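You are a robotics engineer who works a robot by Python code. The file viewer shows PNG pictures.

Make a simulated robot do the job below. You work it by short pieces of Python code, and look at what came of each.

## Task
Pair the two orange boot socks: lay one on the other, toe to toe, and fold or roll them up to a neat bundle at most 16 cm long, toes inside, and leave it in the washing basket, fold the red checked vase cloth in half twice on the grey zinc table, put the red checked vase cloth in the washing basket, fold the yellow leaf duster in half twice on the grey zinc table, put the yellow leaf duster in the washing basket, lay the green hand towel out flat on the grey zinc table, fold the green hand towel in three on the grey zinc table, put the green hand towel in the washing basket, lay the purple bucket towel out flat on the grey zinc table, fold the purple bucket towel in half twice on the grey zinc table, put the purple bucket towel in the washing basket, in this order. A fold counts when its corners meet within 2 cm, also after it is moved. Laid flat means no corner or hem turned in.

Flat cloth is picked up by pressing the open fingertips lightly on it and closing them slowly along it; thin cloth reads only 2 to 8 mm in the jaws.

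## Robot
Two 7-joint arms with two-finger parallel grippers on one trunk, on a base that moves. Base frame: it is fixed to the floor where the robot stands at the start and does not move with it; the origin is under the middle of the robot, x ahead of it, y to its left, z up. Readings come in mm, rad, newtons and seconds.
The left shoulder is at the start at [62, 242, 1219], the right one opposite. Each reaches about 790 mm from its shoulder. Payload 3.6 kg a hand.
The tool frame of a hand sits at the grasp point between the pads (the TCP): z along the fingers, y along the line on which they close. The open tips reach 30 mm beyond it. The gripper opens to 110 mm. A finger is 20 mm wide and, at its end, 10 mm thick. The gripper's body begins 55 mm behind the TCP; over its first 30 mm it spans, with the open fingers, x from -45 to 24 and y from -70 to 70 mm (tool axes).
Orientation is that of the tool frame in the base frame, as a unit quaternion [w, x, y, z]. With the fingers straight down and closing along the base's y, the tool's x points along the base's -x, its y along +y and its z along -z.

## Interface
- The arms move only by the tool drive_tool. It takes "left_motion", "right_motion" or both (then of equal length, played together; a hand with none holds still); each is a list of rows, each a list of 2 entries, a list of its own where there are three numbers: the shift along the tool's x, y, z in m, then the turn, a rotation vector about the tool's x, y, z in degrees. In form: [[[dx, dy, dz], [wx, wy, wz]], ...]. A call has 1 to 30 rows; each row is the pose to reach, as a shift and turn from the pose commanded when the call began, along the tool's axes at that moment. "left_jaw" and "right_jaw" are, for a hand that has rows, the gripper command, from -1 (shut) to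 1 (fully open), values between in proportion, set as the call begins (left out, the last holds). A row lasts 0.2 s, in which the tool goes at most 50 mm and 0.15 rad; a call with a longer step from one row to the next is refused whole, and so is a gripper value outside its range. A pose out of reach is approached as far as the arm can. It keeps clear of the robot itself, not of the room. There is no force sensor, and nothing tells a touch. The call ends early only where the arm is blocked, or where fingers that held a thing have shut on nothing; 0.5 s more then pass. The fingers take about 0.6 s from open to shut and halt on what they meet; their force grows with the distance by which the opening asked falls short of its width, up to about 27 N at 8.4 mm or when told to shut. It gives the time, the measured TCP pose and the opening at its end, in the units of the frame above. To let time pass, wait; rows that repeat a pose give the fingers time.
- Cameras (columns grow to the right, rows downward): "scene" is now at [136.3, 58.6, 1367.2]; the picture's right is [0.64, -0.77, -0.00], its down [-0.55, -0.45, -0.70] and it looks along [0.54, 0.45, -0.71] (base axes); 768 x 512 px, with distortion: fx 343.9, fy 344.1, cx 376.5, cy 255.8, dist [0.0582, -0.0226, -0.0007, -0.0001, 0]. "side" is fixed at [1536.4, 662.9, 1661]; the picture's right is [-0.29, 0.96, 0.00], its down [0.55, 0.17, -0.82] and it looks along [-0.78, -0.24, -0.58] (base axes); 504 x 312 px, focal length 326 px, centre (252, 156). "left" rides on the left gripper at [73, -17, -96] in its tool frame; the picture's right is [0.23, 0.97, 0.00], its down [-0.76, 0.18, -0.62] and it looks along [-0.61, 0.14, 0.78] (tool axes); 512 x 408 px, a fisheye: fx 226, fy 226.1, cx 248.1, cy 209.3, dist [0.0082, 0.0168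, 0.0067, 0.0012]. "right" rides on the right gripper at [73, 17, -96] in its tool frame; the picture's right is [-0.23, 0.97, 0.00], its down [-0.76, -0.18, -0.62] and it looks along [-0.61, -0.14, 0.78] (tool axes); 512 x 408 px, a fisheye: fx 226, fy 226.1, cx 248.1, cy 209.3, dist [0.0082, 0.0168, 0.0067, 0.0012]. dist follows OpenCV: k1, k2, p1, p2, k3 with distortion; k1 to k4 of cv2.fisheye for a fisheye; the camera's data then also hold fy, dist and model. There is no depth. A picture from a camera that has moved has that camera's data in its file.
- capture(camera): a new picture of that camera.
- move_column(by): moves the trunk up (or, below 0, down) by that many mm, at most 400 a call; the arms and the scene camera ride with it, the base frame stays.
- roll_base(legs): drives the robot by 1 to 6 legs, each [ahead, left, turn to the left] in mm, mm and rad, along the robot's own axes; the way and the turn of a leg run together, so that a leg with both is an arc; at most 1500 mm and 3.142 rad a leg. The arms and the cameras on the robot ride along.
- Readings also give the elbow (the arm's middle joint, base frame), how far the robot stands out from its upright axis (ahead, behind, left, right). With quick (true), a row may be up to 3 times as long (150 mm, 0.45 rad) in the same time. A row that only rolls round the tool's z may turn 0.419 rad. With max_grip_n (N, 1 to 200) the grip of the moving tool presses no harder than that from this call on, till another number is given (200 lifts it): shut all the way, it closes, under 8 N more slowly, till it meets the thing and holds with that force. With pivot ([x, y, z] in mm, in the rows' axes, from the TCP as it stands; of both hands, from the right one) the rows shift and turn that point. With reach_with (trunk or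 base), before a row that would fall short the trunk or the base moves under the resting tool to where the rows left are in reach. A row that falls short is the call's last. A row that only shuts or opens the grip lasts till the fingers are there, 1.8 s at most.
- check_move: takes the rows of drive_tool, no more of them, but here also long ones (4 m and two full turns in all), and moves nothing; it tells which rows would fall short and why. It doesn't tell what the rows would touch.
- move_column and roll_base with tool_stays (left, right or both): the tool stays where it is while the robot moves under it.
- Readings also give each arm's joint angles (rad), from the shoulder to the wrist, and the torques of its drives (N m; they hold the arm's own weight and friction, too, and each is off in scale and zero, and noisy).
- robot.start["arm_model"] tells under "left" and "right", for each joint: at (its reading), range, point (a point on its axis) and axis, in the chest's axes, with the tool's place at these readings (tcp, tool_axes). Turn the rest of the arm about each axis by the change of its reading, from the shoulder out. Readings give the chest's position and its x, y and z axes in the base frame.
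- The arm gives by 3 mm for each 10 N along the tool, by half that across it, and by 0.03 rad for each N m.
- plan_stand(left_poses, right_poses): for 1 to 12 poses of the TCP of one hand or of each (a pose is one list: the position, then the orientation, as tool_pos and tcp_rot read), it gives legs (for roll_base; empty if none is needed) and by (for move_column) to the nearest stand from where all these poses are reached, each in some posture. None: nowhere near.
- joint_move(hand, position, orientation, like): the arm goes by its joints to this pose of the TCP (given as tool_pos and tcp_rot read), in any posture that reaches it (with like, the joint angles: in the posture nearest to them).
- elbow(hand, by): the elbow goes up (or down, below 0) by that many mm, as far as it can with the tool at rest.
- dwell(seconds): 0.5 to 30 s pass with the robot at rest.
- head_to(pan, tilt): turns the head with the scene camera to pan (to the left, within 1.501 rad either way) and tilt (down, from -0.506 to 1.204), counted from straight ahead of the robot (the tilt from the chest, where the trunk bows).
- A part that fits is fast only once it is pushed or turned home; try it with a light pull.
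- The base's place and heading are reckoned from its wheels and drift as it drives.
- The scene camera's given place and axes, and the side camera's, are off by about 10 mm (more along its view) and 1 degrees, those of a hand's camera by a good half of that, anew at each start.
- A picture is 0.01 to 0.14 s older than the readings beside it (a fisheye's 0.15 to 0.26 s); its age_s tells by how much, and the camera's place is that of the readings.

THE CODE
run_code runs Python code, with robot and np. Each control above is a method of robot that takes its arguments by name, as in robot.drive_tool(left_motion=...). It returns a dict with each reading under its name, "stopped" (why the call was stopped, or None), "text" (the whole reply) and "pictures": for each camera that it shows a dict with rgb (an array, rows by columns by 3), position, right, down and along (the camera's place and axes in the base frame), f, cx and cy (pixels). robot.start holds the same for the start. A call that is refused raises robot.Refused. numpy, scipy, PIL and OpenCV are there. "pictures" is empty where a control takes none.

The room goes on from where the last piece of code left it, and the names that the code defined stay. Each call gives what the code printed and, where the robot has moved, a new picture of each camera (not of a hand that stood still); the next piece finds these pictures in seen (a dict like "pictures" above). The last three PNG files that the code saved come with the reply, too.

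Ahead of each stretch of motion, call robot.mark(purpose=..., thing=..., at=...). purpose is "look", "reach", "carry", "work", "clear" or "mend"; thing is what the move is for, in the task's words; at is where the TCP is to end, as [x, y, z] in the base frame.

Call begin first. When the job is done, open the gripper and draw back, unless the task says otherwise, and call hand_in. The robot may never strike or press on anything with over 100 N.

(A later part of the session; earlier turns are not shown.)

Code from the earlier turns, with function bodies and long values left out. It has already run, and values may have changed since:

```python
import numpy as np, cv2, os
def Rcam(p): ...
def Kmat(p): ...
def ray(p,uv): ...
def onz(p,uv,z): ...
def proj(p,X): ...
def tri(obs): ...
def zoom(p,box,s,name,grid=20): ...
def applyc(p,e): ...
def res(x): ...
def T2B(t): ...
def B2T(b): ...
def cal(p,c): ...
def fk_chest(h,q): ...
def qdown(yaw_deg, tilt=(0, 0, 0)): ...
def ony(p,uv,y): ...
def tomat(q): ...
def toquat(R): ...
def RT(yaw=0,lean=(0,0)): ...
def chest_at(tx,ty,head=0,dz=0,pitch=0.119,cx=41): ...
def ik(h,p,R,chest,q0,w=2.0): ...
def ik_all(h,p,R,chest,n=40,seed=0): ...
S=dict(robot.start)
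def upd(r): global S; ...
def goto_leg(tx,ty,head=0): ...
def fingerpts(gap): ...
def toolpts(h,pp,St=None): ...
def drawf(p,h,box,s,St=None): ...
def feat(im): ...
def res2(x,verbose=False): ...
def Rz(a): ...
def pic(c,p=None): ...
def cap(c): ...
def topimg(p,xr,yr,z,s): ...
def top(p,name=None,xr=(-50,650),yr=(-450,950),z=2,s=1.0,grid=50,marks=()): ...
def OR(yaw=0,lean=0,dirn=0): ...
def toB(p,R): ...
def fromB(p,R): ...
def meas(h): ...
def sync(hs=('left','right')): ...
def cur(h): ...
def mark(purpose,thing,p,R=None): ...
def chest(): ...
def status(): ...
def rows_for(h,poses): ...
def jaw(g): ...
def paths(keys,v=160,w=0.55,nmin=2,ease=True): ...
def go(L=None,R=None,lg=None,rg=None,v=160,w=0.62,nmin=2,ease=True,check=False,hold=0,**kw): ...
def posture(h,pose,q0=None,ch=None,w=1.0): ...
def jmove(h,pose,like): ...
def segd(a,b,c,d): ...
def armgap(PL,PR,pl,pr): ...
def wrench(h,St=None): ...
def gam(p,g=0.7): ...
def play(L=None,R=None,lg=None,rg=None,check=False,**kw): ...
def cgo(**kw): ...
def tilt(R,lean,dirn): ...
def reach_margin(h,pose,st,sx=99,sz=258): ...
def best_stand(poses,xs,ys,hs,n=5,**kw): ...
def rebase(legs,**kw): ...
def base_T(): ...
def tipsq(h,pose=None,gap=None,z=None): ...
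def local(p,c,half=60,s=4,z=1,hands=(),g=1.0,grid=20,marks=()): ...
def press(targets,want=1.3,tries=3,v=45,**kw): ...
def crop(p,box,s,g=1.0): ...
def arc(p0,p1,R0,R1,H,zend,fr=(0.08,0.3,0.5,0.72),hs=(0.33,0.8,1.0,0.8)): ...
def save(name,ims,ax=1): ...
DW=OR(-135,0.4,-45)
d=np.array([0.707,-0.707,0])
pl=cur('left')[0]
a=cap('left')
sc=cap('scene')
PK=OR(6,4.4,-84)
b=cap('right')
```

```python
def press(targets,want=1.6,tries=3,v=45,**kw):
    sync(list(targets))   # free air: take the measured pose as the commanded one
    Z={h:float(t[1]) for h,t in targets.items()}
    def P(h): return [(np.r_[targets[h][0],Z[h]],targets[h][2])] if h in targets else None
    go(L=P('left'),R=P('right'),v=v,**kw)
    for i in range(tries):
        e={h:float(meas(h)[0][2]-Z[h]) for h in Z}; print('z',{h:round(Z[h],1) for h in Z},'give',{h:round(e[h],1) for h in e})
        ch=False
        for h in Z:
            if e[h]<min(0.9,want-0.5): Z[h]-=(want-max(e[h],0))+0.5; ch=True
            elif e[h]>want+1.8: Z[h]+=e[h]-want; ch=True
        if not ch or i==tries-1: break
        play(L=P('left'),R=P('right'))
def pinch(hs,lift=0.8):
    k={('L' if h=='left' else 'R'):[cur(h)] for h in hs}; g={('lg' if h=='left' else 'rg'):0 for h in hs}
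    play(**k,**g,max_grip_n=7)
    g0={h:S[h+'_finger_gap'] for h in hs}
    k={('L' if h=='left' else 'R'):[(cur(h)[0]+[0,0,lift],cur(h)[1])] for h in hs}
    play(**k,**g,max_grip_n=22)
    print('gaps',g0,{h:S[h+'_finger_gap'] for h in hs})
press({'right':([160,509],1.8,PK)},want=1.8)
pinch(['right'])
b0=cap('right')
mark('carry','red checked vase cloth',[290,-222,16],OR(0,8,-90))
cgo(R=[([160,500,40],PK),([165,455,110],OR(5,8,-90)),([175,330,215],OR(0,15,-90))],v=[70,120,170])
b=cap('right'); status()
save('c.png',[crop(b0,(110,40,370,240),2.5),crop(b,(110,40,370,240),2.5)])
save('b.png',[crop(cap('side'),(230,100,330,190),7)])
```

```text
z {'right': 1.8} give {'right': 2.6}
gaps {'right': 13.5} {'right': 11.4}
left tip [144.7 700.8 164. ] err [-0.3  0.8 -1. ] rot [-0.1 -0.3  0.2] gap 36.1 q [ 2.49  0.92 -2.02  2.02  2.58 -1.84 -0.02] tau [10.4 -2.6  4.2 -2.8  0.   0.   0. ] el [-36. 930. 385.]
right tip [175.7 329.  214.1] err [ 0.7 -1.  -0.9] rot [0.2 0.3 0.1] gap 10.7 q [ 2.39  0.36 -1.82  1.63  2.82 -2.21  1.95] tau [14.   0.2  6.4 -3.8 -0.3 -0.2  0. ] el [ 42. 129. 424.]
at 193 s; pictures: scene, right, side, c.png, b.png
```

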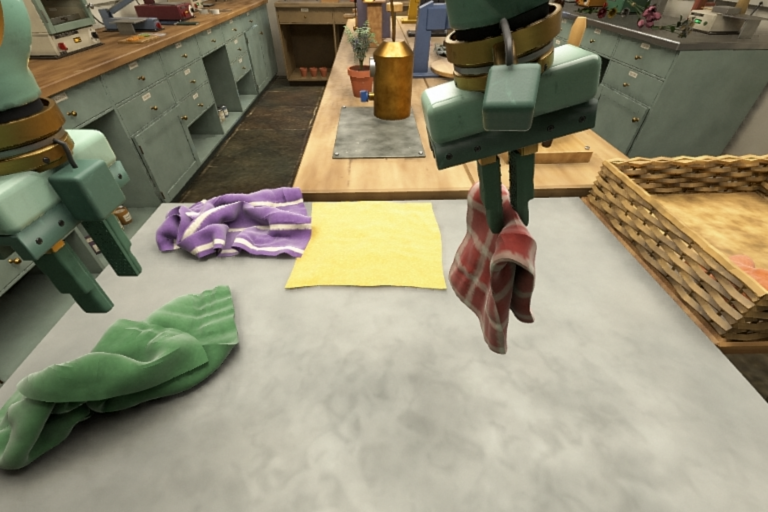

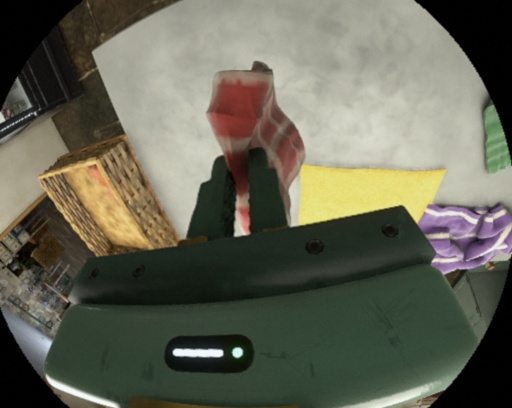

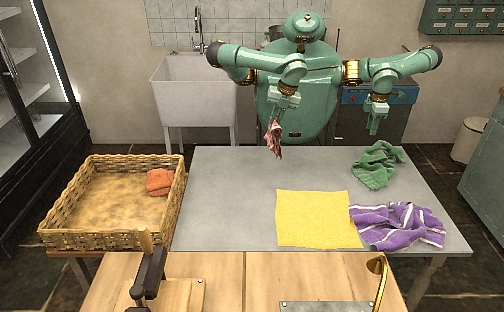

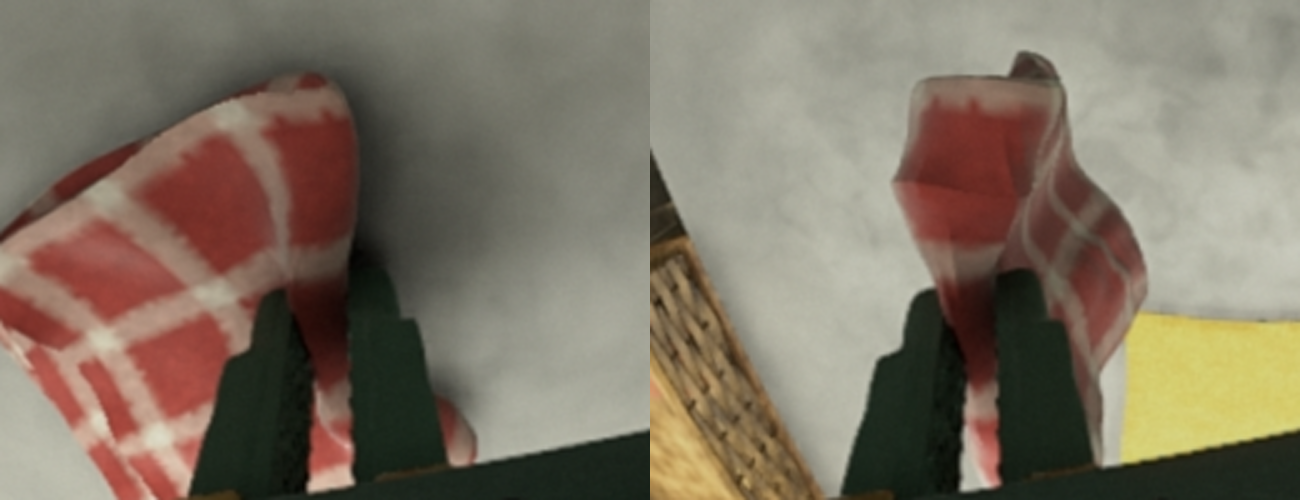

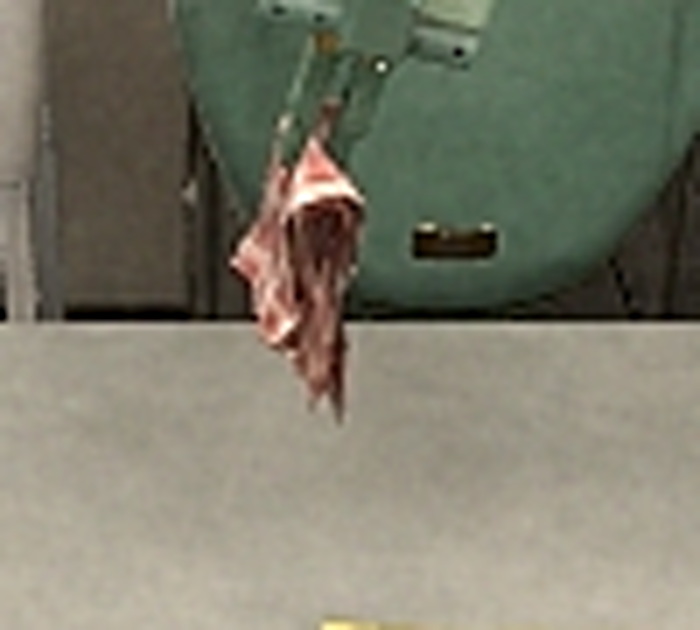

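```python
rebase([goto_leg(-268,285)])
upd(robot.head_to(pan=-0.6,tilt=0.55))
print(base_T())
RB=OR(0,22,-90)
cgo(R=[([250,-40,222],OR(0,18,-90)),([288,-270,200],RB),([290,-322,140],RB)],v=[200,200,130])
b=cap('right'); sc=cap('scene'); status()
save('c.png',[crop(b,(100,0,400,260),3)])
save('b.png',[crop(cap('side'),(60,110,200,230),6)])
```

```text
[-268.9  285.5   -0.3]
left tip [179.1 529.1 164.2] err [-0.  -0.4  0.1] rot [0. 0. 0.] gap 36.1 q [ 2.5   0.92 -2.01  2.02  2.59 -1.85 -0.02] tau [10.  -3.   4.  -2.9 -0.1  0.1  0.1] el [ -1. 757. 384.]
right tip [ 289.9 -323.3  139.1] err [-0.1 -1.3 -0.9] rot [-0.1  0.2  0.1] gap 10.7 q [ 1.98  1.04 -1.59  1.04  1.95 -2.17  0.69] tau [13.2 -2.3  6.4 -0.2 -0.5 -0.1  0. ] el [   7. -212.  291.]
at 202 s; pictures: scene, right, left, side, c.png, b.png
```

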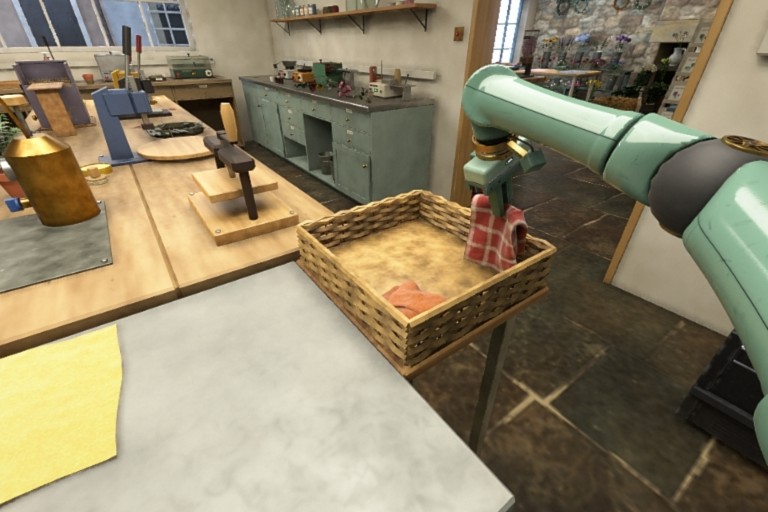

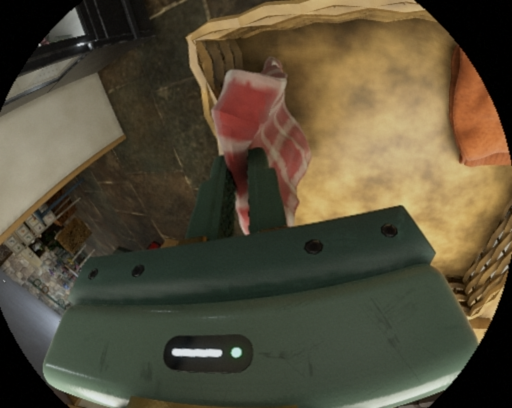

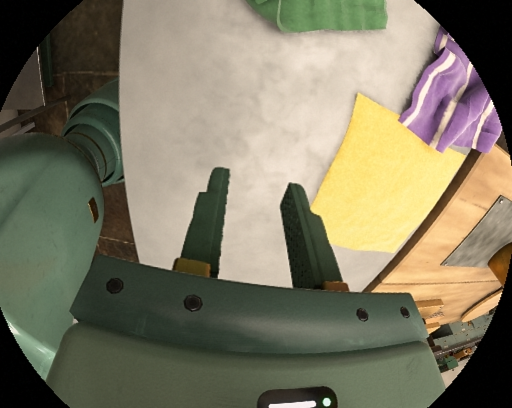

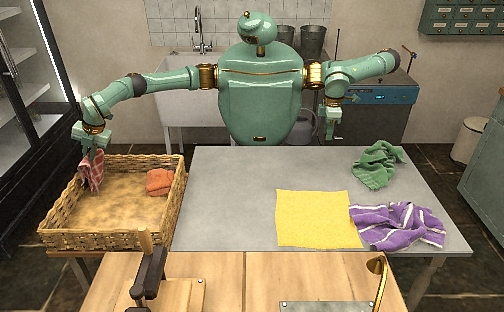

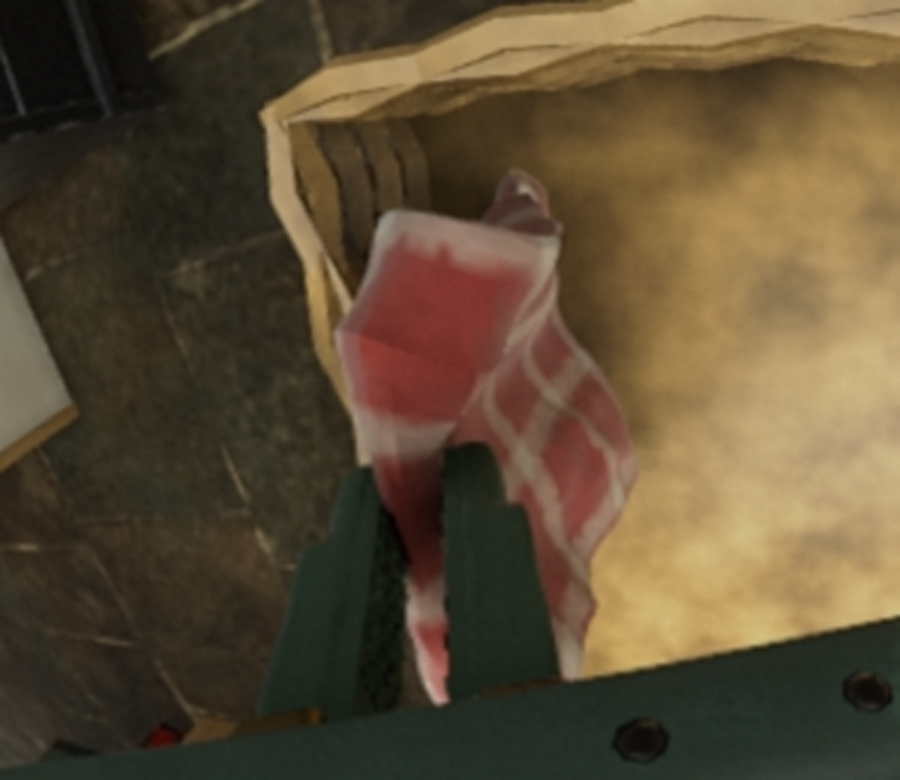

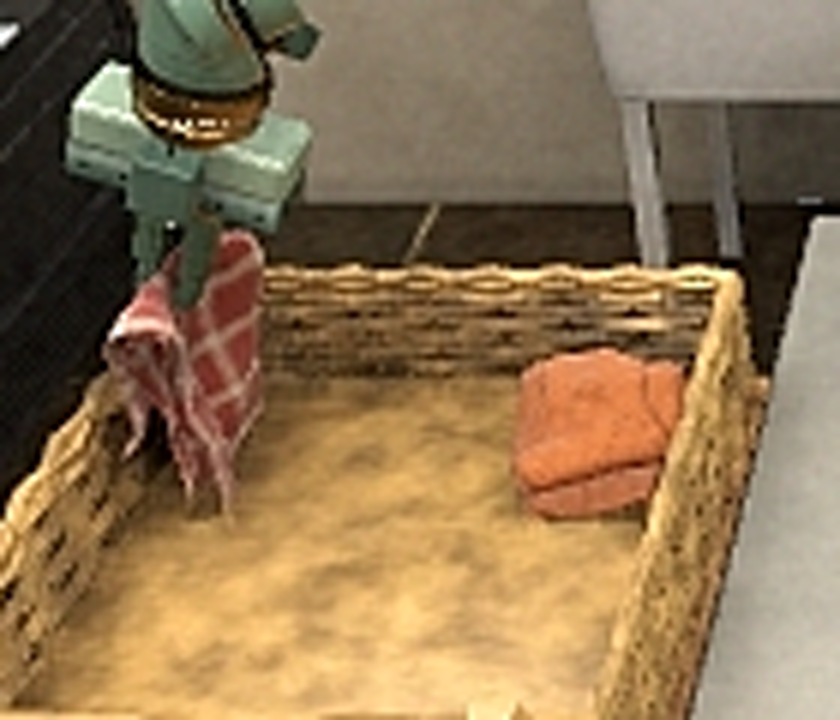

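```python
sd=cap('side'); sc=cap('scene')
zoom(gam(sc,0.8),(450,180,550,285),9,'a.png',grid=10); zoom(gam(sd,0.8),(68,140,118,205),14,'b.png',grid=10)
for z in (140,100,60,40,20):
    print(z,proj(sd,[[230,-322,z],[290,-322,z],[350,-322,z]]).round(1).tolist(),proj(sc,[[230,-322,z],[290,-322,z],[350,-322,z]]).round(1).tolist())
```

```text
140 [[93.5, 147.6], [86.6, 157.3], [79.1, 167.8]] [[530.9, 221.4], [502.5, 210.0], [477.7, 200.1]]
100 [[96.6, 156.6], [89.9, 166.4], [82.7, 177.1]] [[525.8, 241.0], [498.6, 228.8], [474.8, 218.1]]
60 [[99.5, 165.3], [93.1, 175.3], [86.2, 186.1]] [[521.0, 259.4], [495.0, 246.4], [472.0, 235.0]]
40 [[100.9, 169.5], [94.7, 179.5], [87.9, 190.5]] [[518.8, 268.1], [493.2, 254.8], [470.7, 243.1]]
20 [[102.3, 173.6], [96.2, 183.7], [89.5, 194.7]] [[516.6, 276.6], [491.5, 263.0], [469.4, 250.9]]
at 202 s; pictures: a.png, b.png
```

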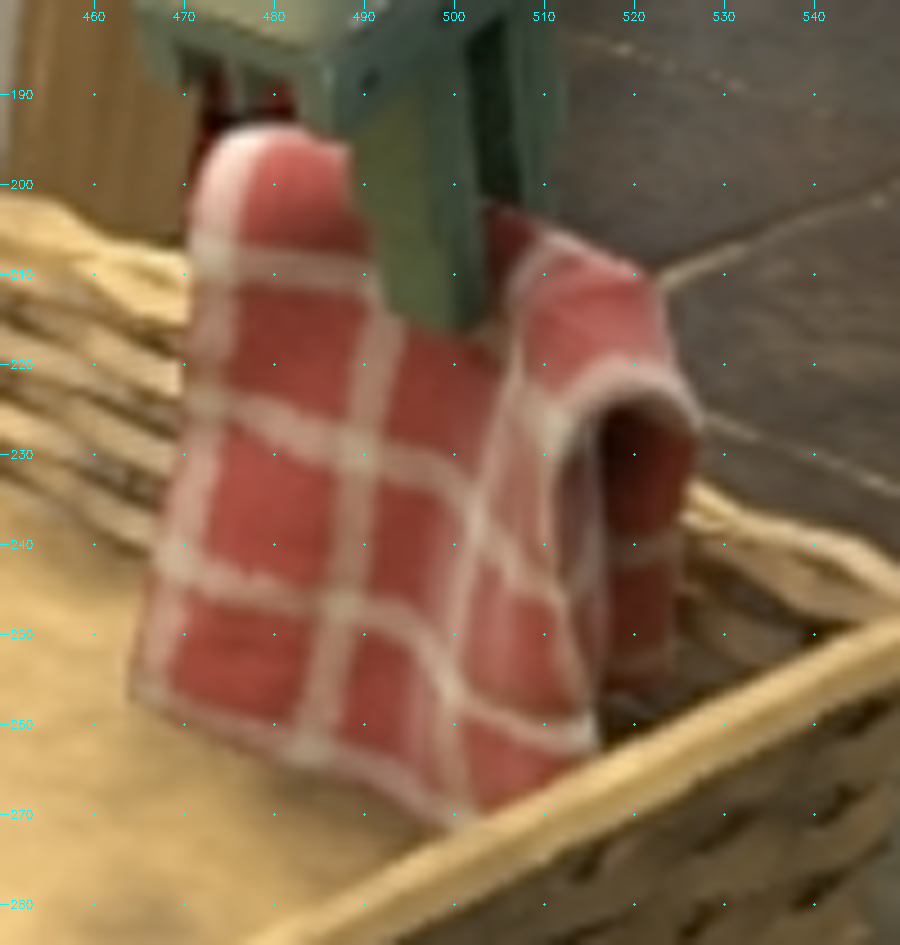

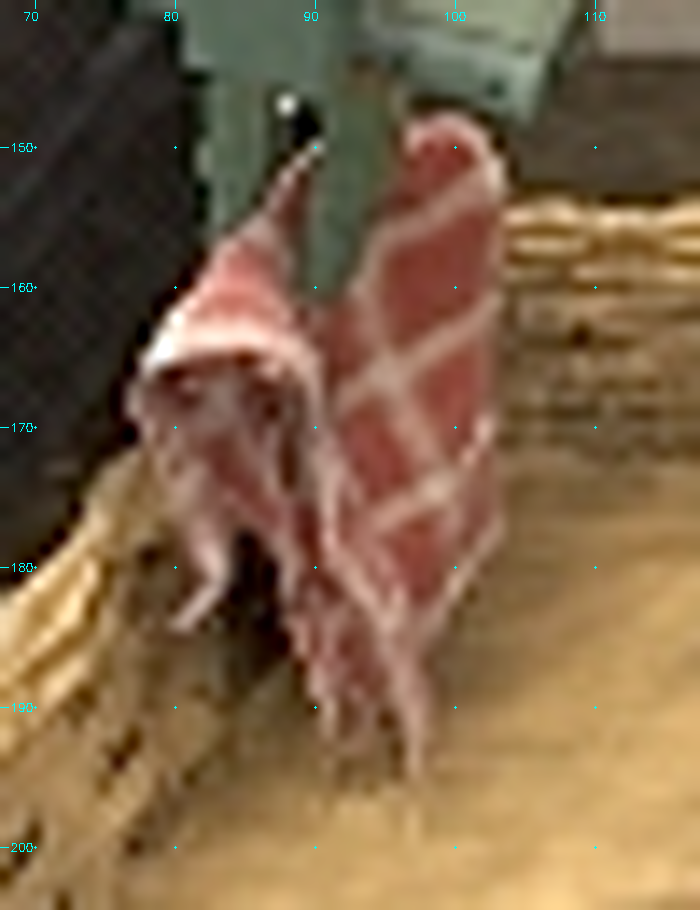

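```python
RE=OR(0,6,-90)
cgo(R=[([290,-300,128],RB),([290,-250,80],OR(0,18,-90)),([290,-205,36],OR(0,10,-90)),([290,-190,20],RE)],v=[70,90,90,60])
b=cap('right'); status()
save('c.png',[crop(b,(40,20,400,260),3)])
save('b.png',[crop(cap('side'),(60,110,200,230),6)])
save('a.png',[local(b,(290,-250),hands=['right'],half=110,s=3,z=12)])
```

```text
left tip [179.2 529.  164.2] err [ 0.  -0.5  0.1] rot [0. 0. 0.] gap 36.1 q [ 2.5   0.92 -2.01  2.02  2.59 -1.85 -0.02] tau [10.2 -2.6  4.1 -3.  -0.1  0.   0. ] el [ -1. 757. 384.]
right tip [ 290.1 -190.5   19.4] err [ 0.1 -0.5 -0.6] rot [-0. -0.  0.] gap 10.7 q [ 1.75  1.06 -1.57  1.34  2.07 -1.9   0.88] tau [13.   0.4  7.6 -0.2 -0.3  0.  -0.1] el [   4. -217.  250.]
at 205 s; pictures: scene, right, side, c.png, b.png, a.png
```

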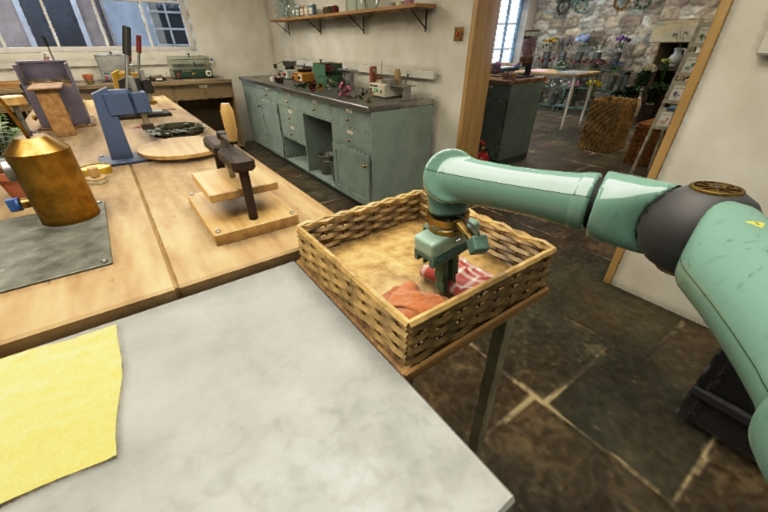

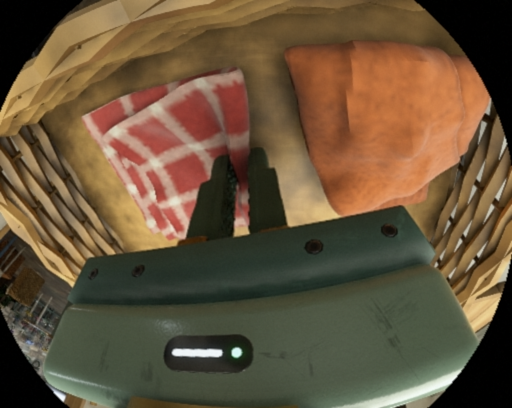

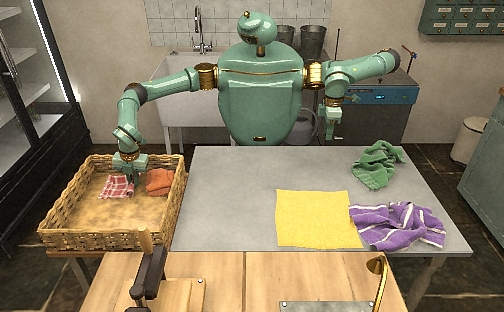

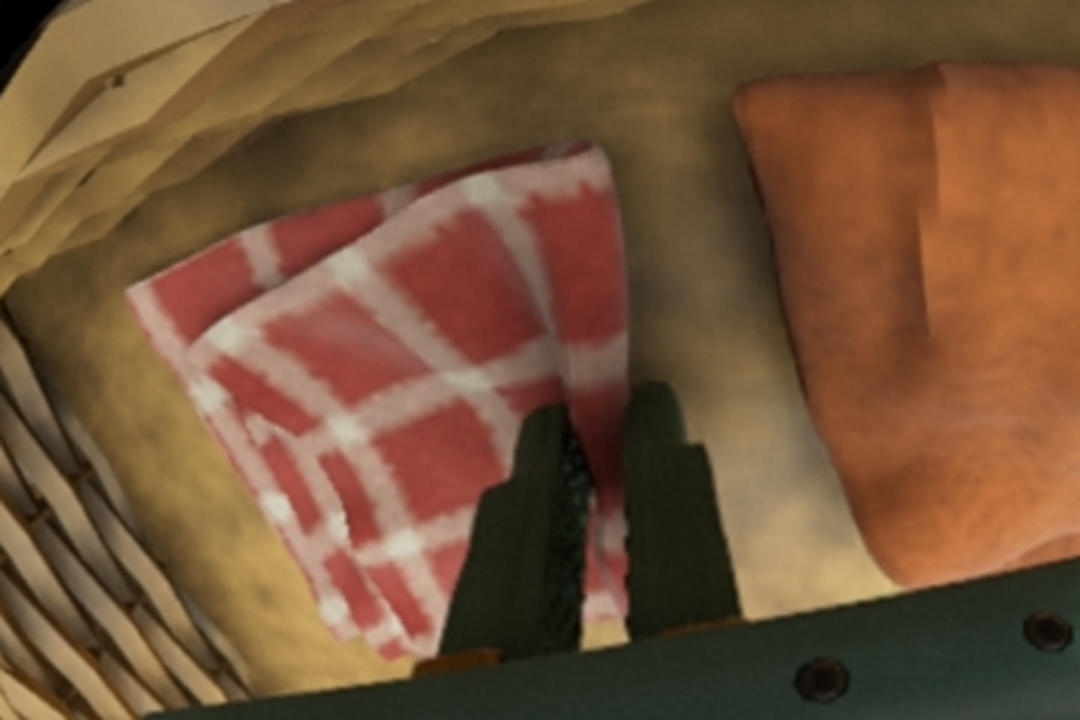

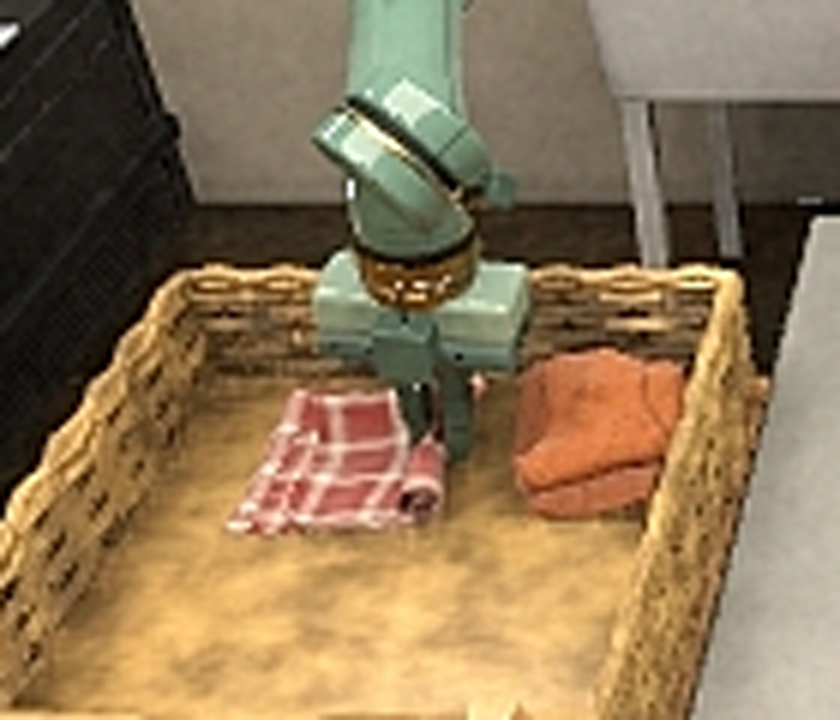

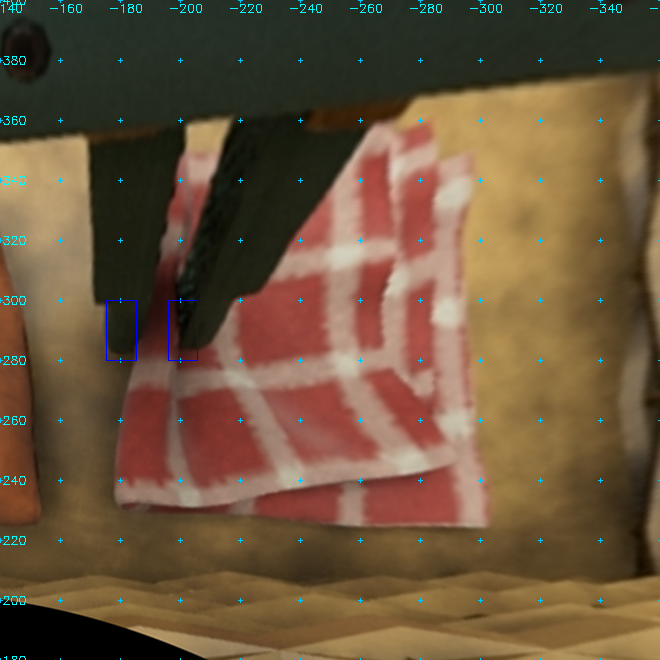

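```python
sync(['right'])
go(R=[([290,-191,16],RE)],v=40); status()
play(R=[([290,-192,16.5],RE)],rg=46,max_grip_n=7)
b0=cap('right'); status()
mark('clear','red checked vase cloth',[310,-240,75],OR(0))
cgo(R=[([291,-194,45],RE),([310,-240,75],OR(0))],v=[80,120])
b=cap('right'); sc=cap('scene')
save('a.png',[local(b0,(290,-250),half=100,s=3.2,z=14),local(b,(290,-250),half=100,s=3.2,z=14)])
save('b.png',[crop(cap('side'),(80,150,160,220),9)])
```

```text
left tip [179.2 529.1 164.1] err [ 0.1 -0.4  0. ] rot [0. 0. 0.] gap 36.1 q [ 2.5   0.92 -2.01  2.02  2.59 -1.85 -0.02] tau [10.3 -3.1  4.1 -3.2 -0.   0.   0.1] el [ -1. 757. 384.]
right tip [ 290.  -190.9   16.1] err [-0.   0.1  0.1] rot [-0. -0.  0.] gap 10.7 q [ 1.74  1.06 -1.57  1.33  2.06 -1.89  0.88] tau [13.6  1.   7.4 -0.2 -0.2 -0.2  0. ] el [   5. -216.  248.]
left tip [179.2 529.1 164.1] err [ 0.1 -0.4  0. ] rot [0. 0. 0.] gap 36.1 q [ 2.5   0.92 -2.01  2.02  2.59 -1.85 -0.02] tau [10.3 -2.6  4.3 -2.9 -0.1  0.   0.1] el [ -1. 757. 384.]
right tip [ 289.7 -191.7   17. ] err [-0.3  0.3  0.5] rot [-0. -0.  0.] gap 45.5 q [ 1.74  1.06 -1.57  1.33  2.06 -1.89  0.87] tau [13.   0.6  7.3 -0.2 -0.3 -0.  -0. ] el [   4. -217.  249.]
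at 208 s; pictures: scene, right, side, a.png, b.png
```

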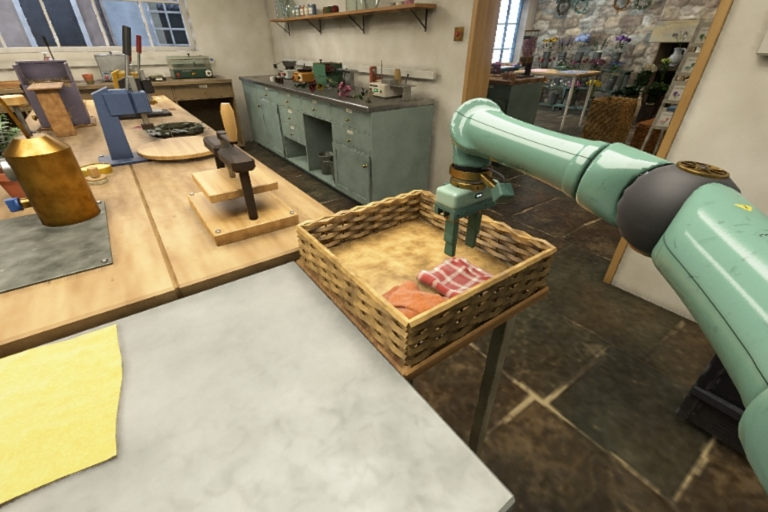

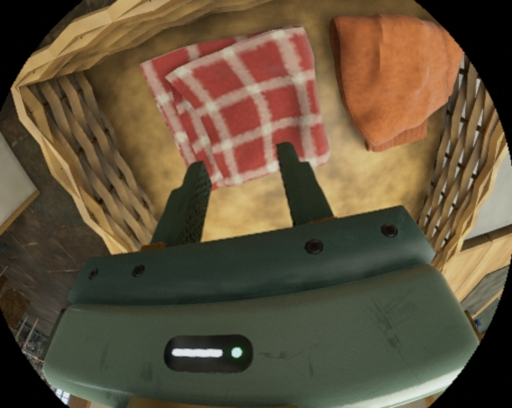

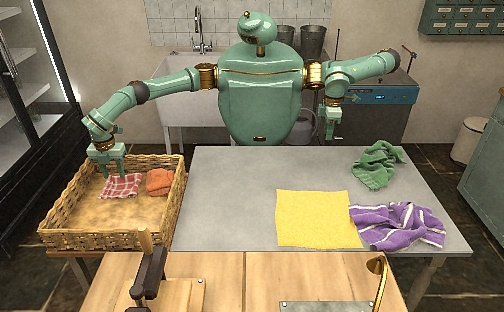

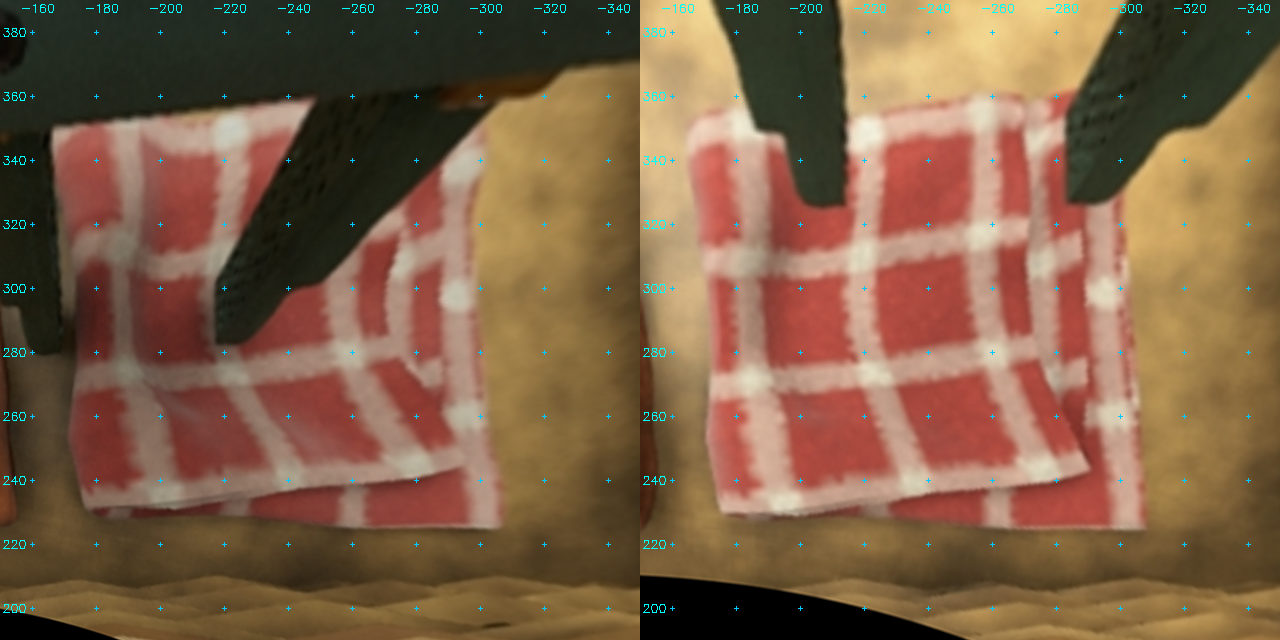

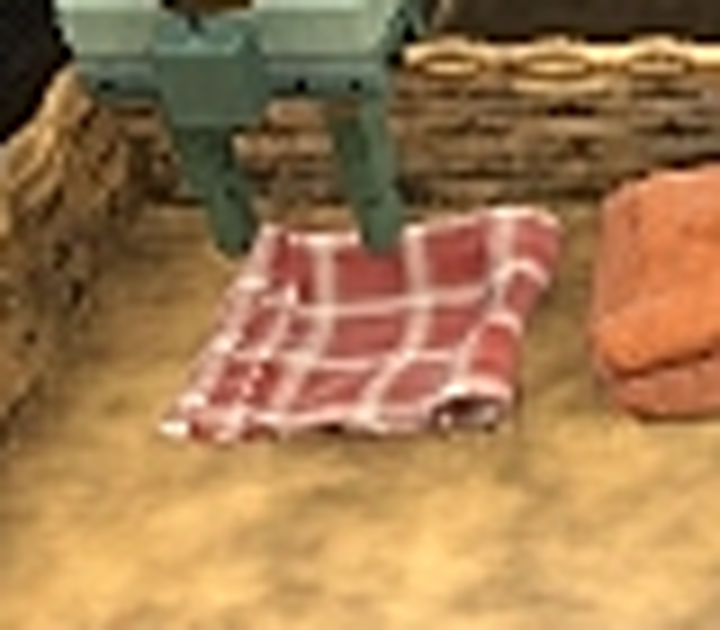

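```python
def overlay(p,segs,box=None,s=2):
    box=box or (0,0,p['rgb'].shape[1],p['rgb'].shape[0]); im=crop(p,box,s)
    for A,B in segs:
        uv=(proj(p,np.linspace(A,B,30))-box[:2]+.5)*s; cv2.polylines(im,[uv.round().astype(np.int32)],False,(0,255,255),1)
    return im
rim=[([207,-352,92],[555,-352,92]),([207,-352,92],[207,-30,92]),([207,-352,12],[555,-352,12]),([207,-352,12],[207,-30,12]),([555,-352,92],[555,-30,92]),([555,-352,12],[555,-30,12]),([207,-30,92],[555,-30,92])]
save('a.png',[overlay(b,rim,(0,0,512,300),2)]); save('b.png',[overlay(sc,rim,(280,170,580,390),3)])
```

```text
at 208 s; pictures: a.png, b.png
```

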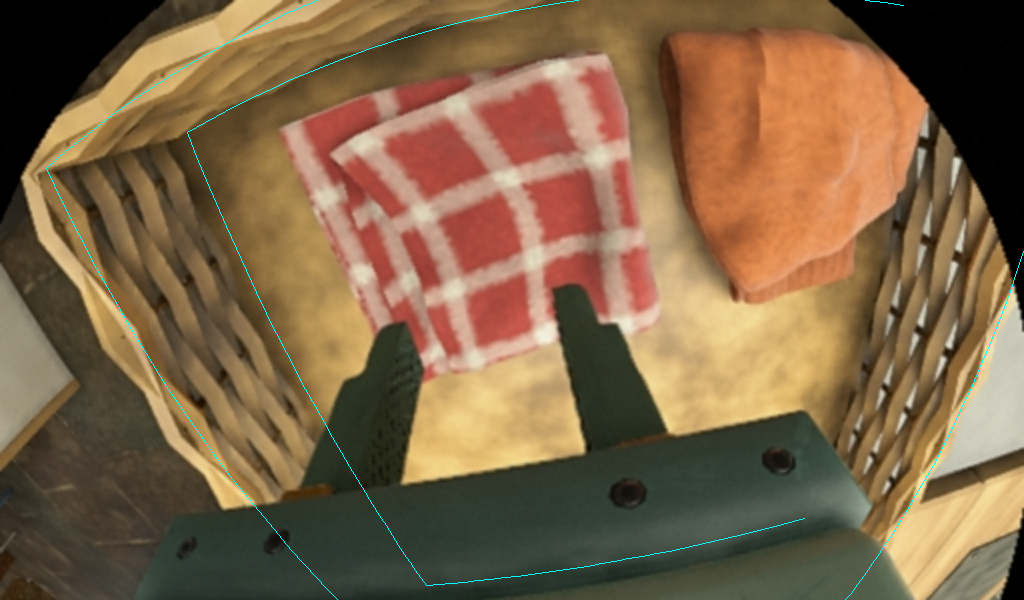

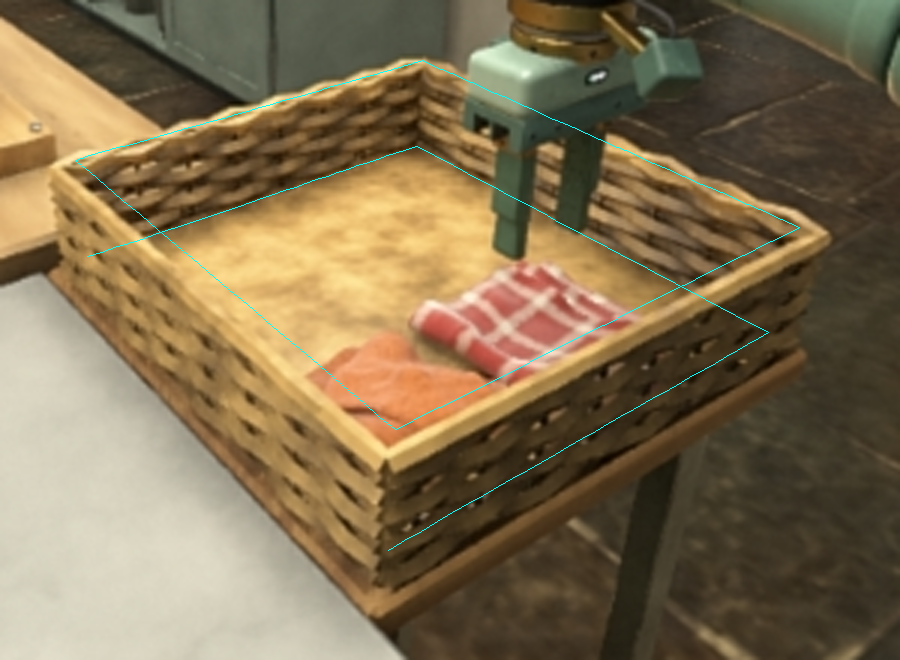

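```python
SQ=OR(0,5.3,90)
mark('mend','red checked vase cloth',[318,-283,14],SQ)
cgo(R=[([318,-283,34],SQ)],rg=44,v=100)
b=cap('right')
press({'right':([318,-283],13.5,SQ)},want=1.5)
z0=cur('right')[0][2]; B=[cap('right')]
for g,t,y in ((36,6,-282),(28,6.6,-281),(21,7,-280)):
    play(R=[([318,y,z0],OR(0,t,90))],rg=g,max_grip_n=15); B.append(cap('right'))
status()
save('a.png',[np.hstack([local(p,(300,-270),half=75,s=3,z=15) for p in B[:2]]),np.hstack([local(p,(300,-270),half=75,s=3,z=15) for p in B[2:]])],0)
```

```text
z {'right': 13.5} give {'right': 0.3}
z {'right': 11.8} give {'right': 1.7}
left tip [179.1 529.2 163.9] err [-0.  -0.4 -0.2] rot [-0.1  0.1 -0. ] gap 36.1 q [ 2.48  0.92 -2.02  2.01  2.57 -1.84 -0.02] tau [10.7 -2.5  4.  -3.   0.   0.   0.1] el [ -1. 757. 386.]
right tip [ 317.  -279.4   12.6] err [-1.   0.6  0.8] rot [ 0.3 -0.   0.3] gap 20.8 q [ 1.68  0.7  -1.15  0.2   1.97 -1.99  0.13] tau [14.8  0.7  1.7  1.2 -0.2  0.1 -0. ] el [  81. -140.  245.]
at 214 s; pictures: scene, right, side, a.png
```

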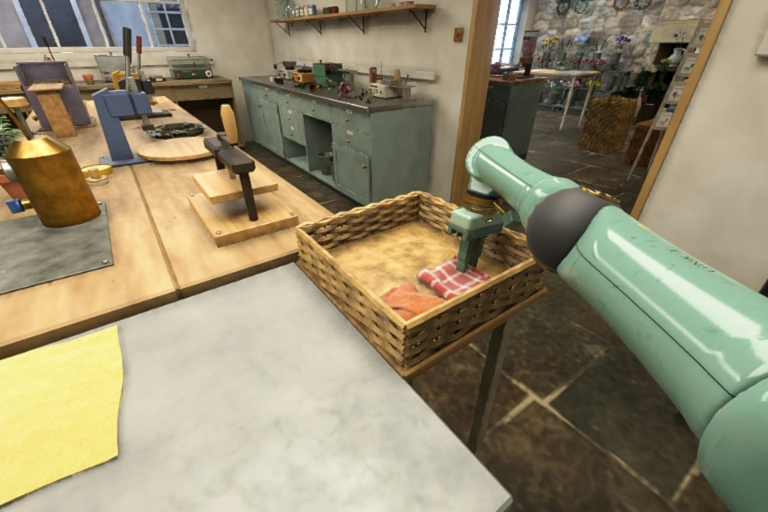

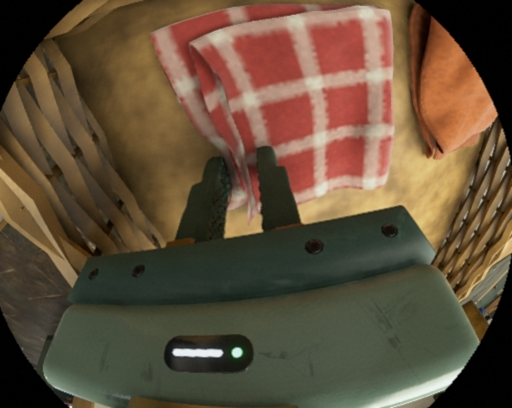

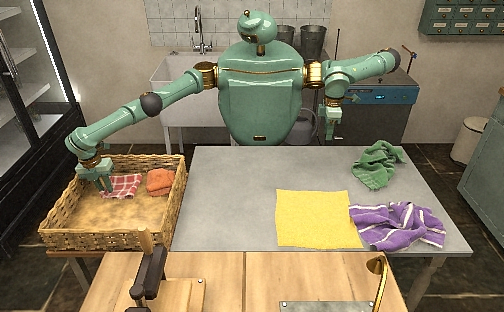

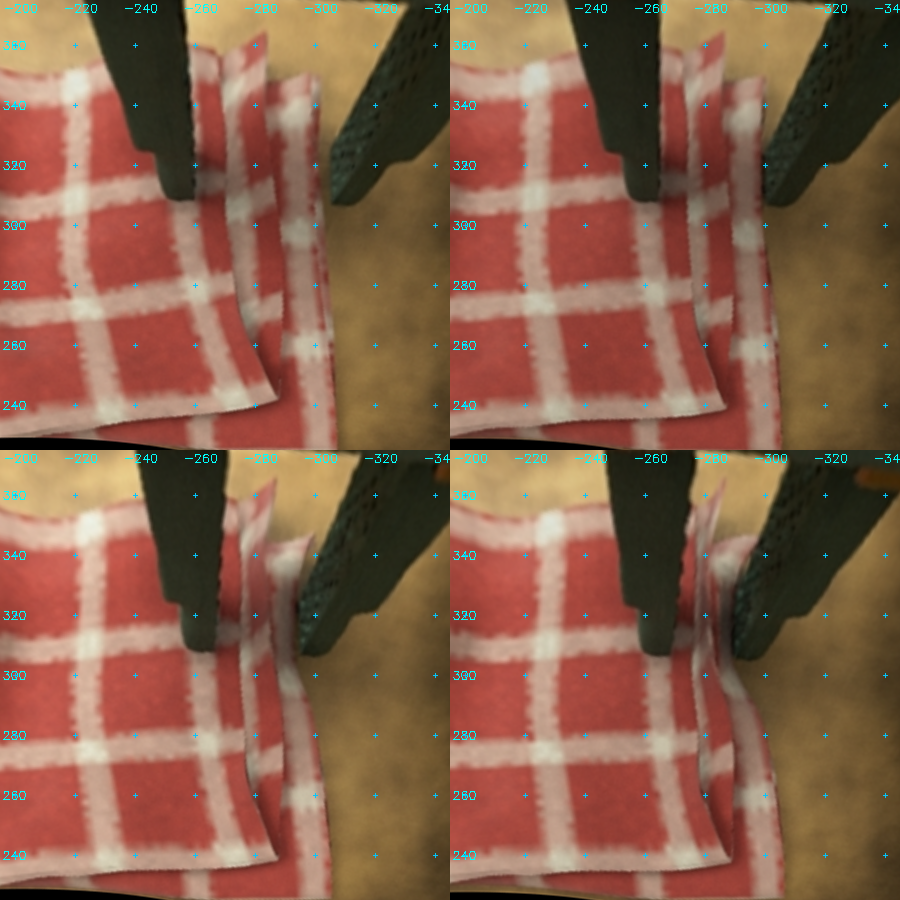

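```python
play(R=[([318,-283,z0+1],OR(0,5.5,90))],rg=46,max_grip_n=15)
SQ=OR(0,4.7,90)
cgo(R=[([316,-279,24],SQ),([312,-272,34],SQ)],rg=50,v=60)
b=cap('right'); status()
save('a.png',[local(b,(300,-250),hands=['right'],half=100,s=4,z=15)])
save('b.png',[crop(cap('side'),(80,150,160,220),9)])
```

```text
left tip [179.1 529.1 164.2] err [-0.  -0.4  0.1] rot [0. 0. 0.] gap 36.1 q [ 2.49  0.92 -2.02  2.01  2.58 -1.84 -0.02] tau [10.3 -2.9  4.3 -2.9 -0.   0.1  0.1] el [ -1. 757. 386.]
right tip [ 311.3 -271.8   34.2] err [-0.7  0.2  0.2] rot [0.1 0.1 0.3] gap 49.7 q [ 1.63  0.88 -1.17  0.64  2.07 -2.07  0.42] tau [14.2  1.6  4.6  1.  -0.  -0.  -0. ] el [  43. -183.  237.]
at 216 s; pictures: scene, right, side, a.png, b.png
```

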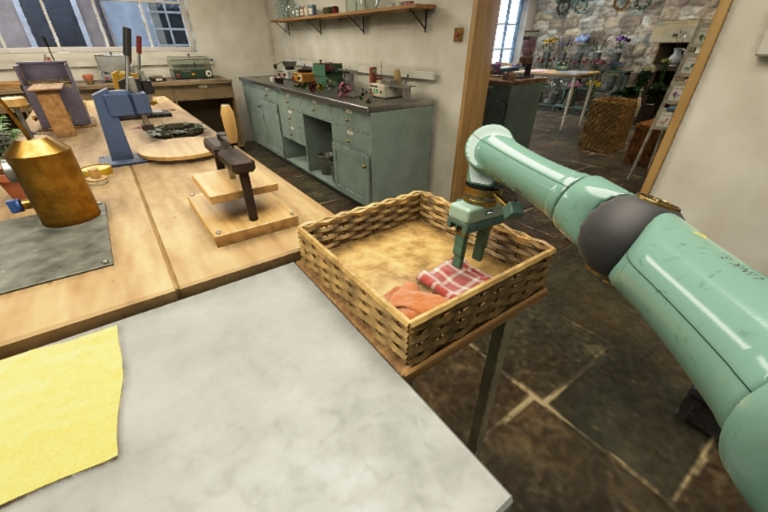

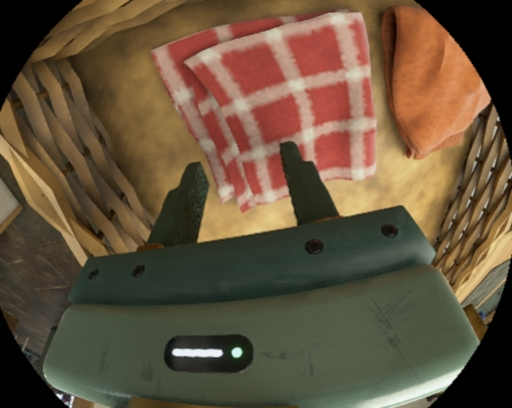

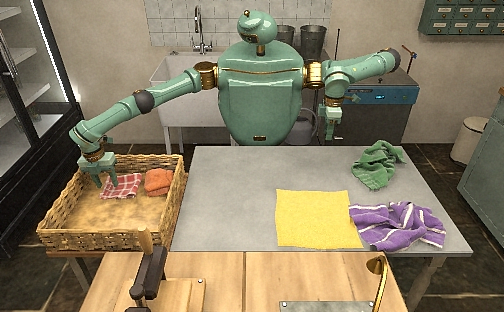

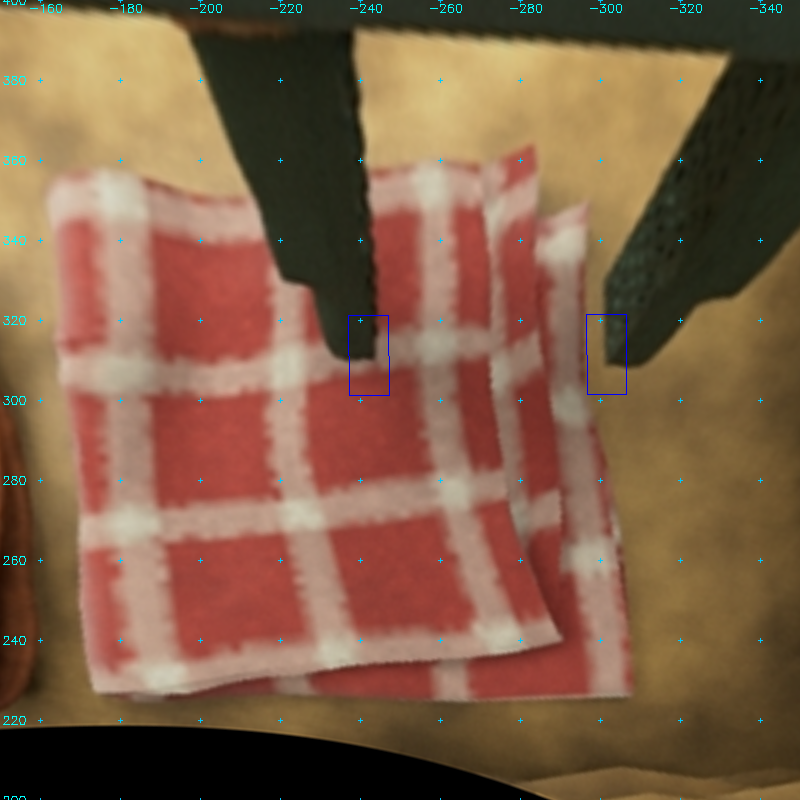

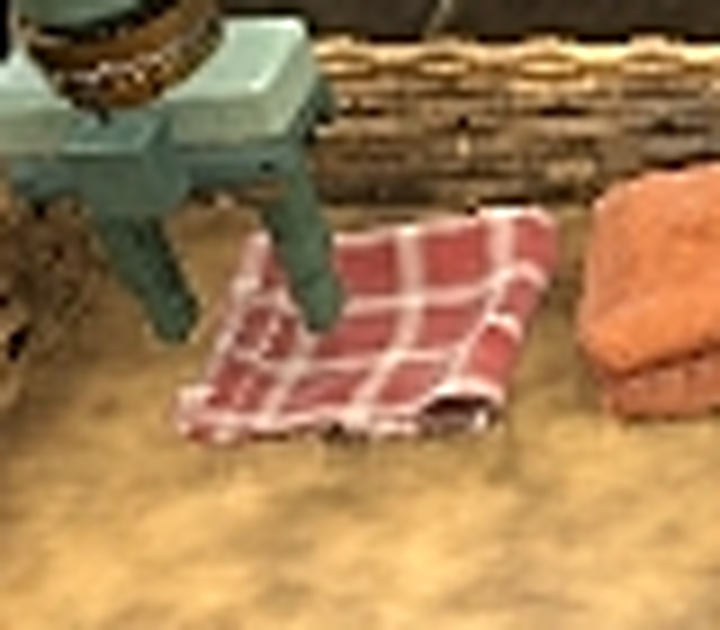

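```python
def sqpose(g,D,y,x=312,floor=10.3,pr=0.9):
    t=np.degrees(np.arcsin(D/(g+10))); return (np.array([x,y,floor+(g/2+10)*np.sin(np.radians(t))-pr]),OR(0,t,90))
sync(['right'])
go(R=[sqpose(64,6.2,-268)],rg=64,v=45); B=[cap('right')]; status()
for g in (54,44):
    play(R=[sqpose(g,6.2,-268)],rg=g,max_grip_n=15); B.append(cap('right'))
status()
save('a.png',[local(p,(295,-245),half=85,s=2.8,z=15) for p in B])
```

```text
left tip [179.3 529.1 164.1] err [ 0.2 -0.4  0. ] rot [0. 0. 0.] gap 36.1 q [ 2.49  0.92 -2.02  2.01  2.58 -1.84 -0.02] tau [10.  -2.5  4.  -2.7  0.   0.1  0. ] el [ -1. 757. 386.]
right tip [ 312.3 -267.4   12.8] err [ 0.3  0.6 -0.1] rot [ 0.1 -0.3 -0.2] gap 64.0 q [ 1.58  0.89 -1.17  0.66  2.05 -2.01  0.41] tau [12.5  2.2  4.6  1.4  0.1  0.   0.1] el [  40. -185.  227.]
left tip [178.9 529.2 164.2] err [-0.2 -0.4  0.1] rot [0. 0. 0.] gap 36.1 q [ 2.49  0.92 -2.02  2.01  2.58 -1.84 -0.02] tau [10.3 -2.8  4.3 -3.1 -0.   0.   0.1] el [ -1. 757. 386.]
right tip [ 311.5 -268.    13.1] err [-0.5 -0.   0. ] rot [-0.1 -0.1 -0.1] gap 43.7 q [ 1.59  0.87 -1.15  0.61  2.06 -2.02  0.38] tau [14.4  1.   4.1  1.6  0.   0.2 -0. ] el [  44. -181.  228.]
at 219 s; pictures: scene, right, side, a.png
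```

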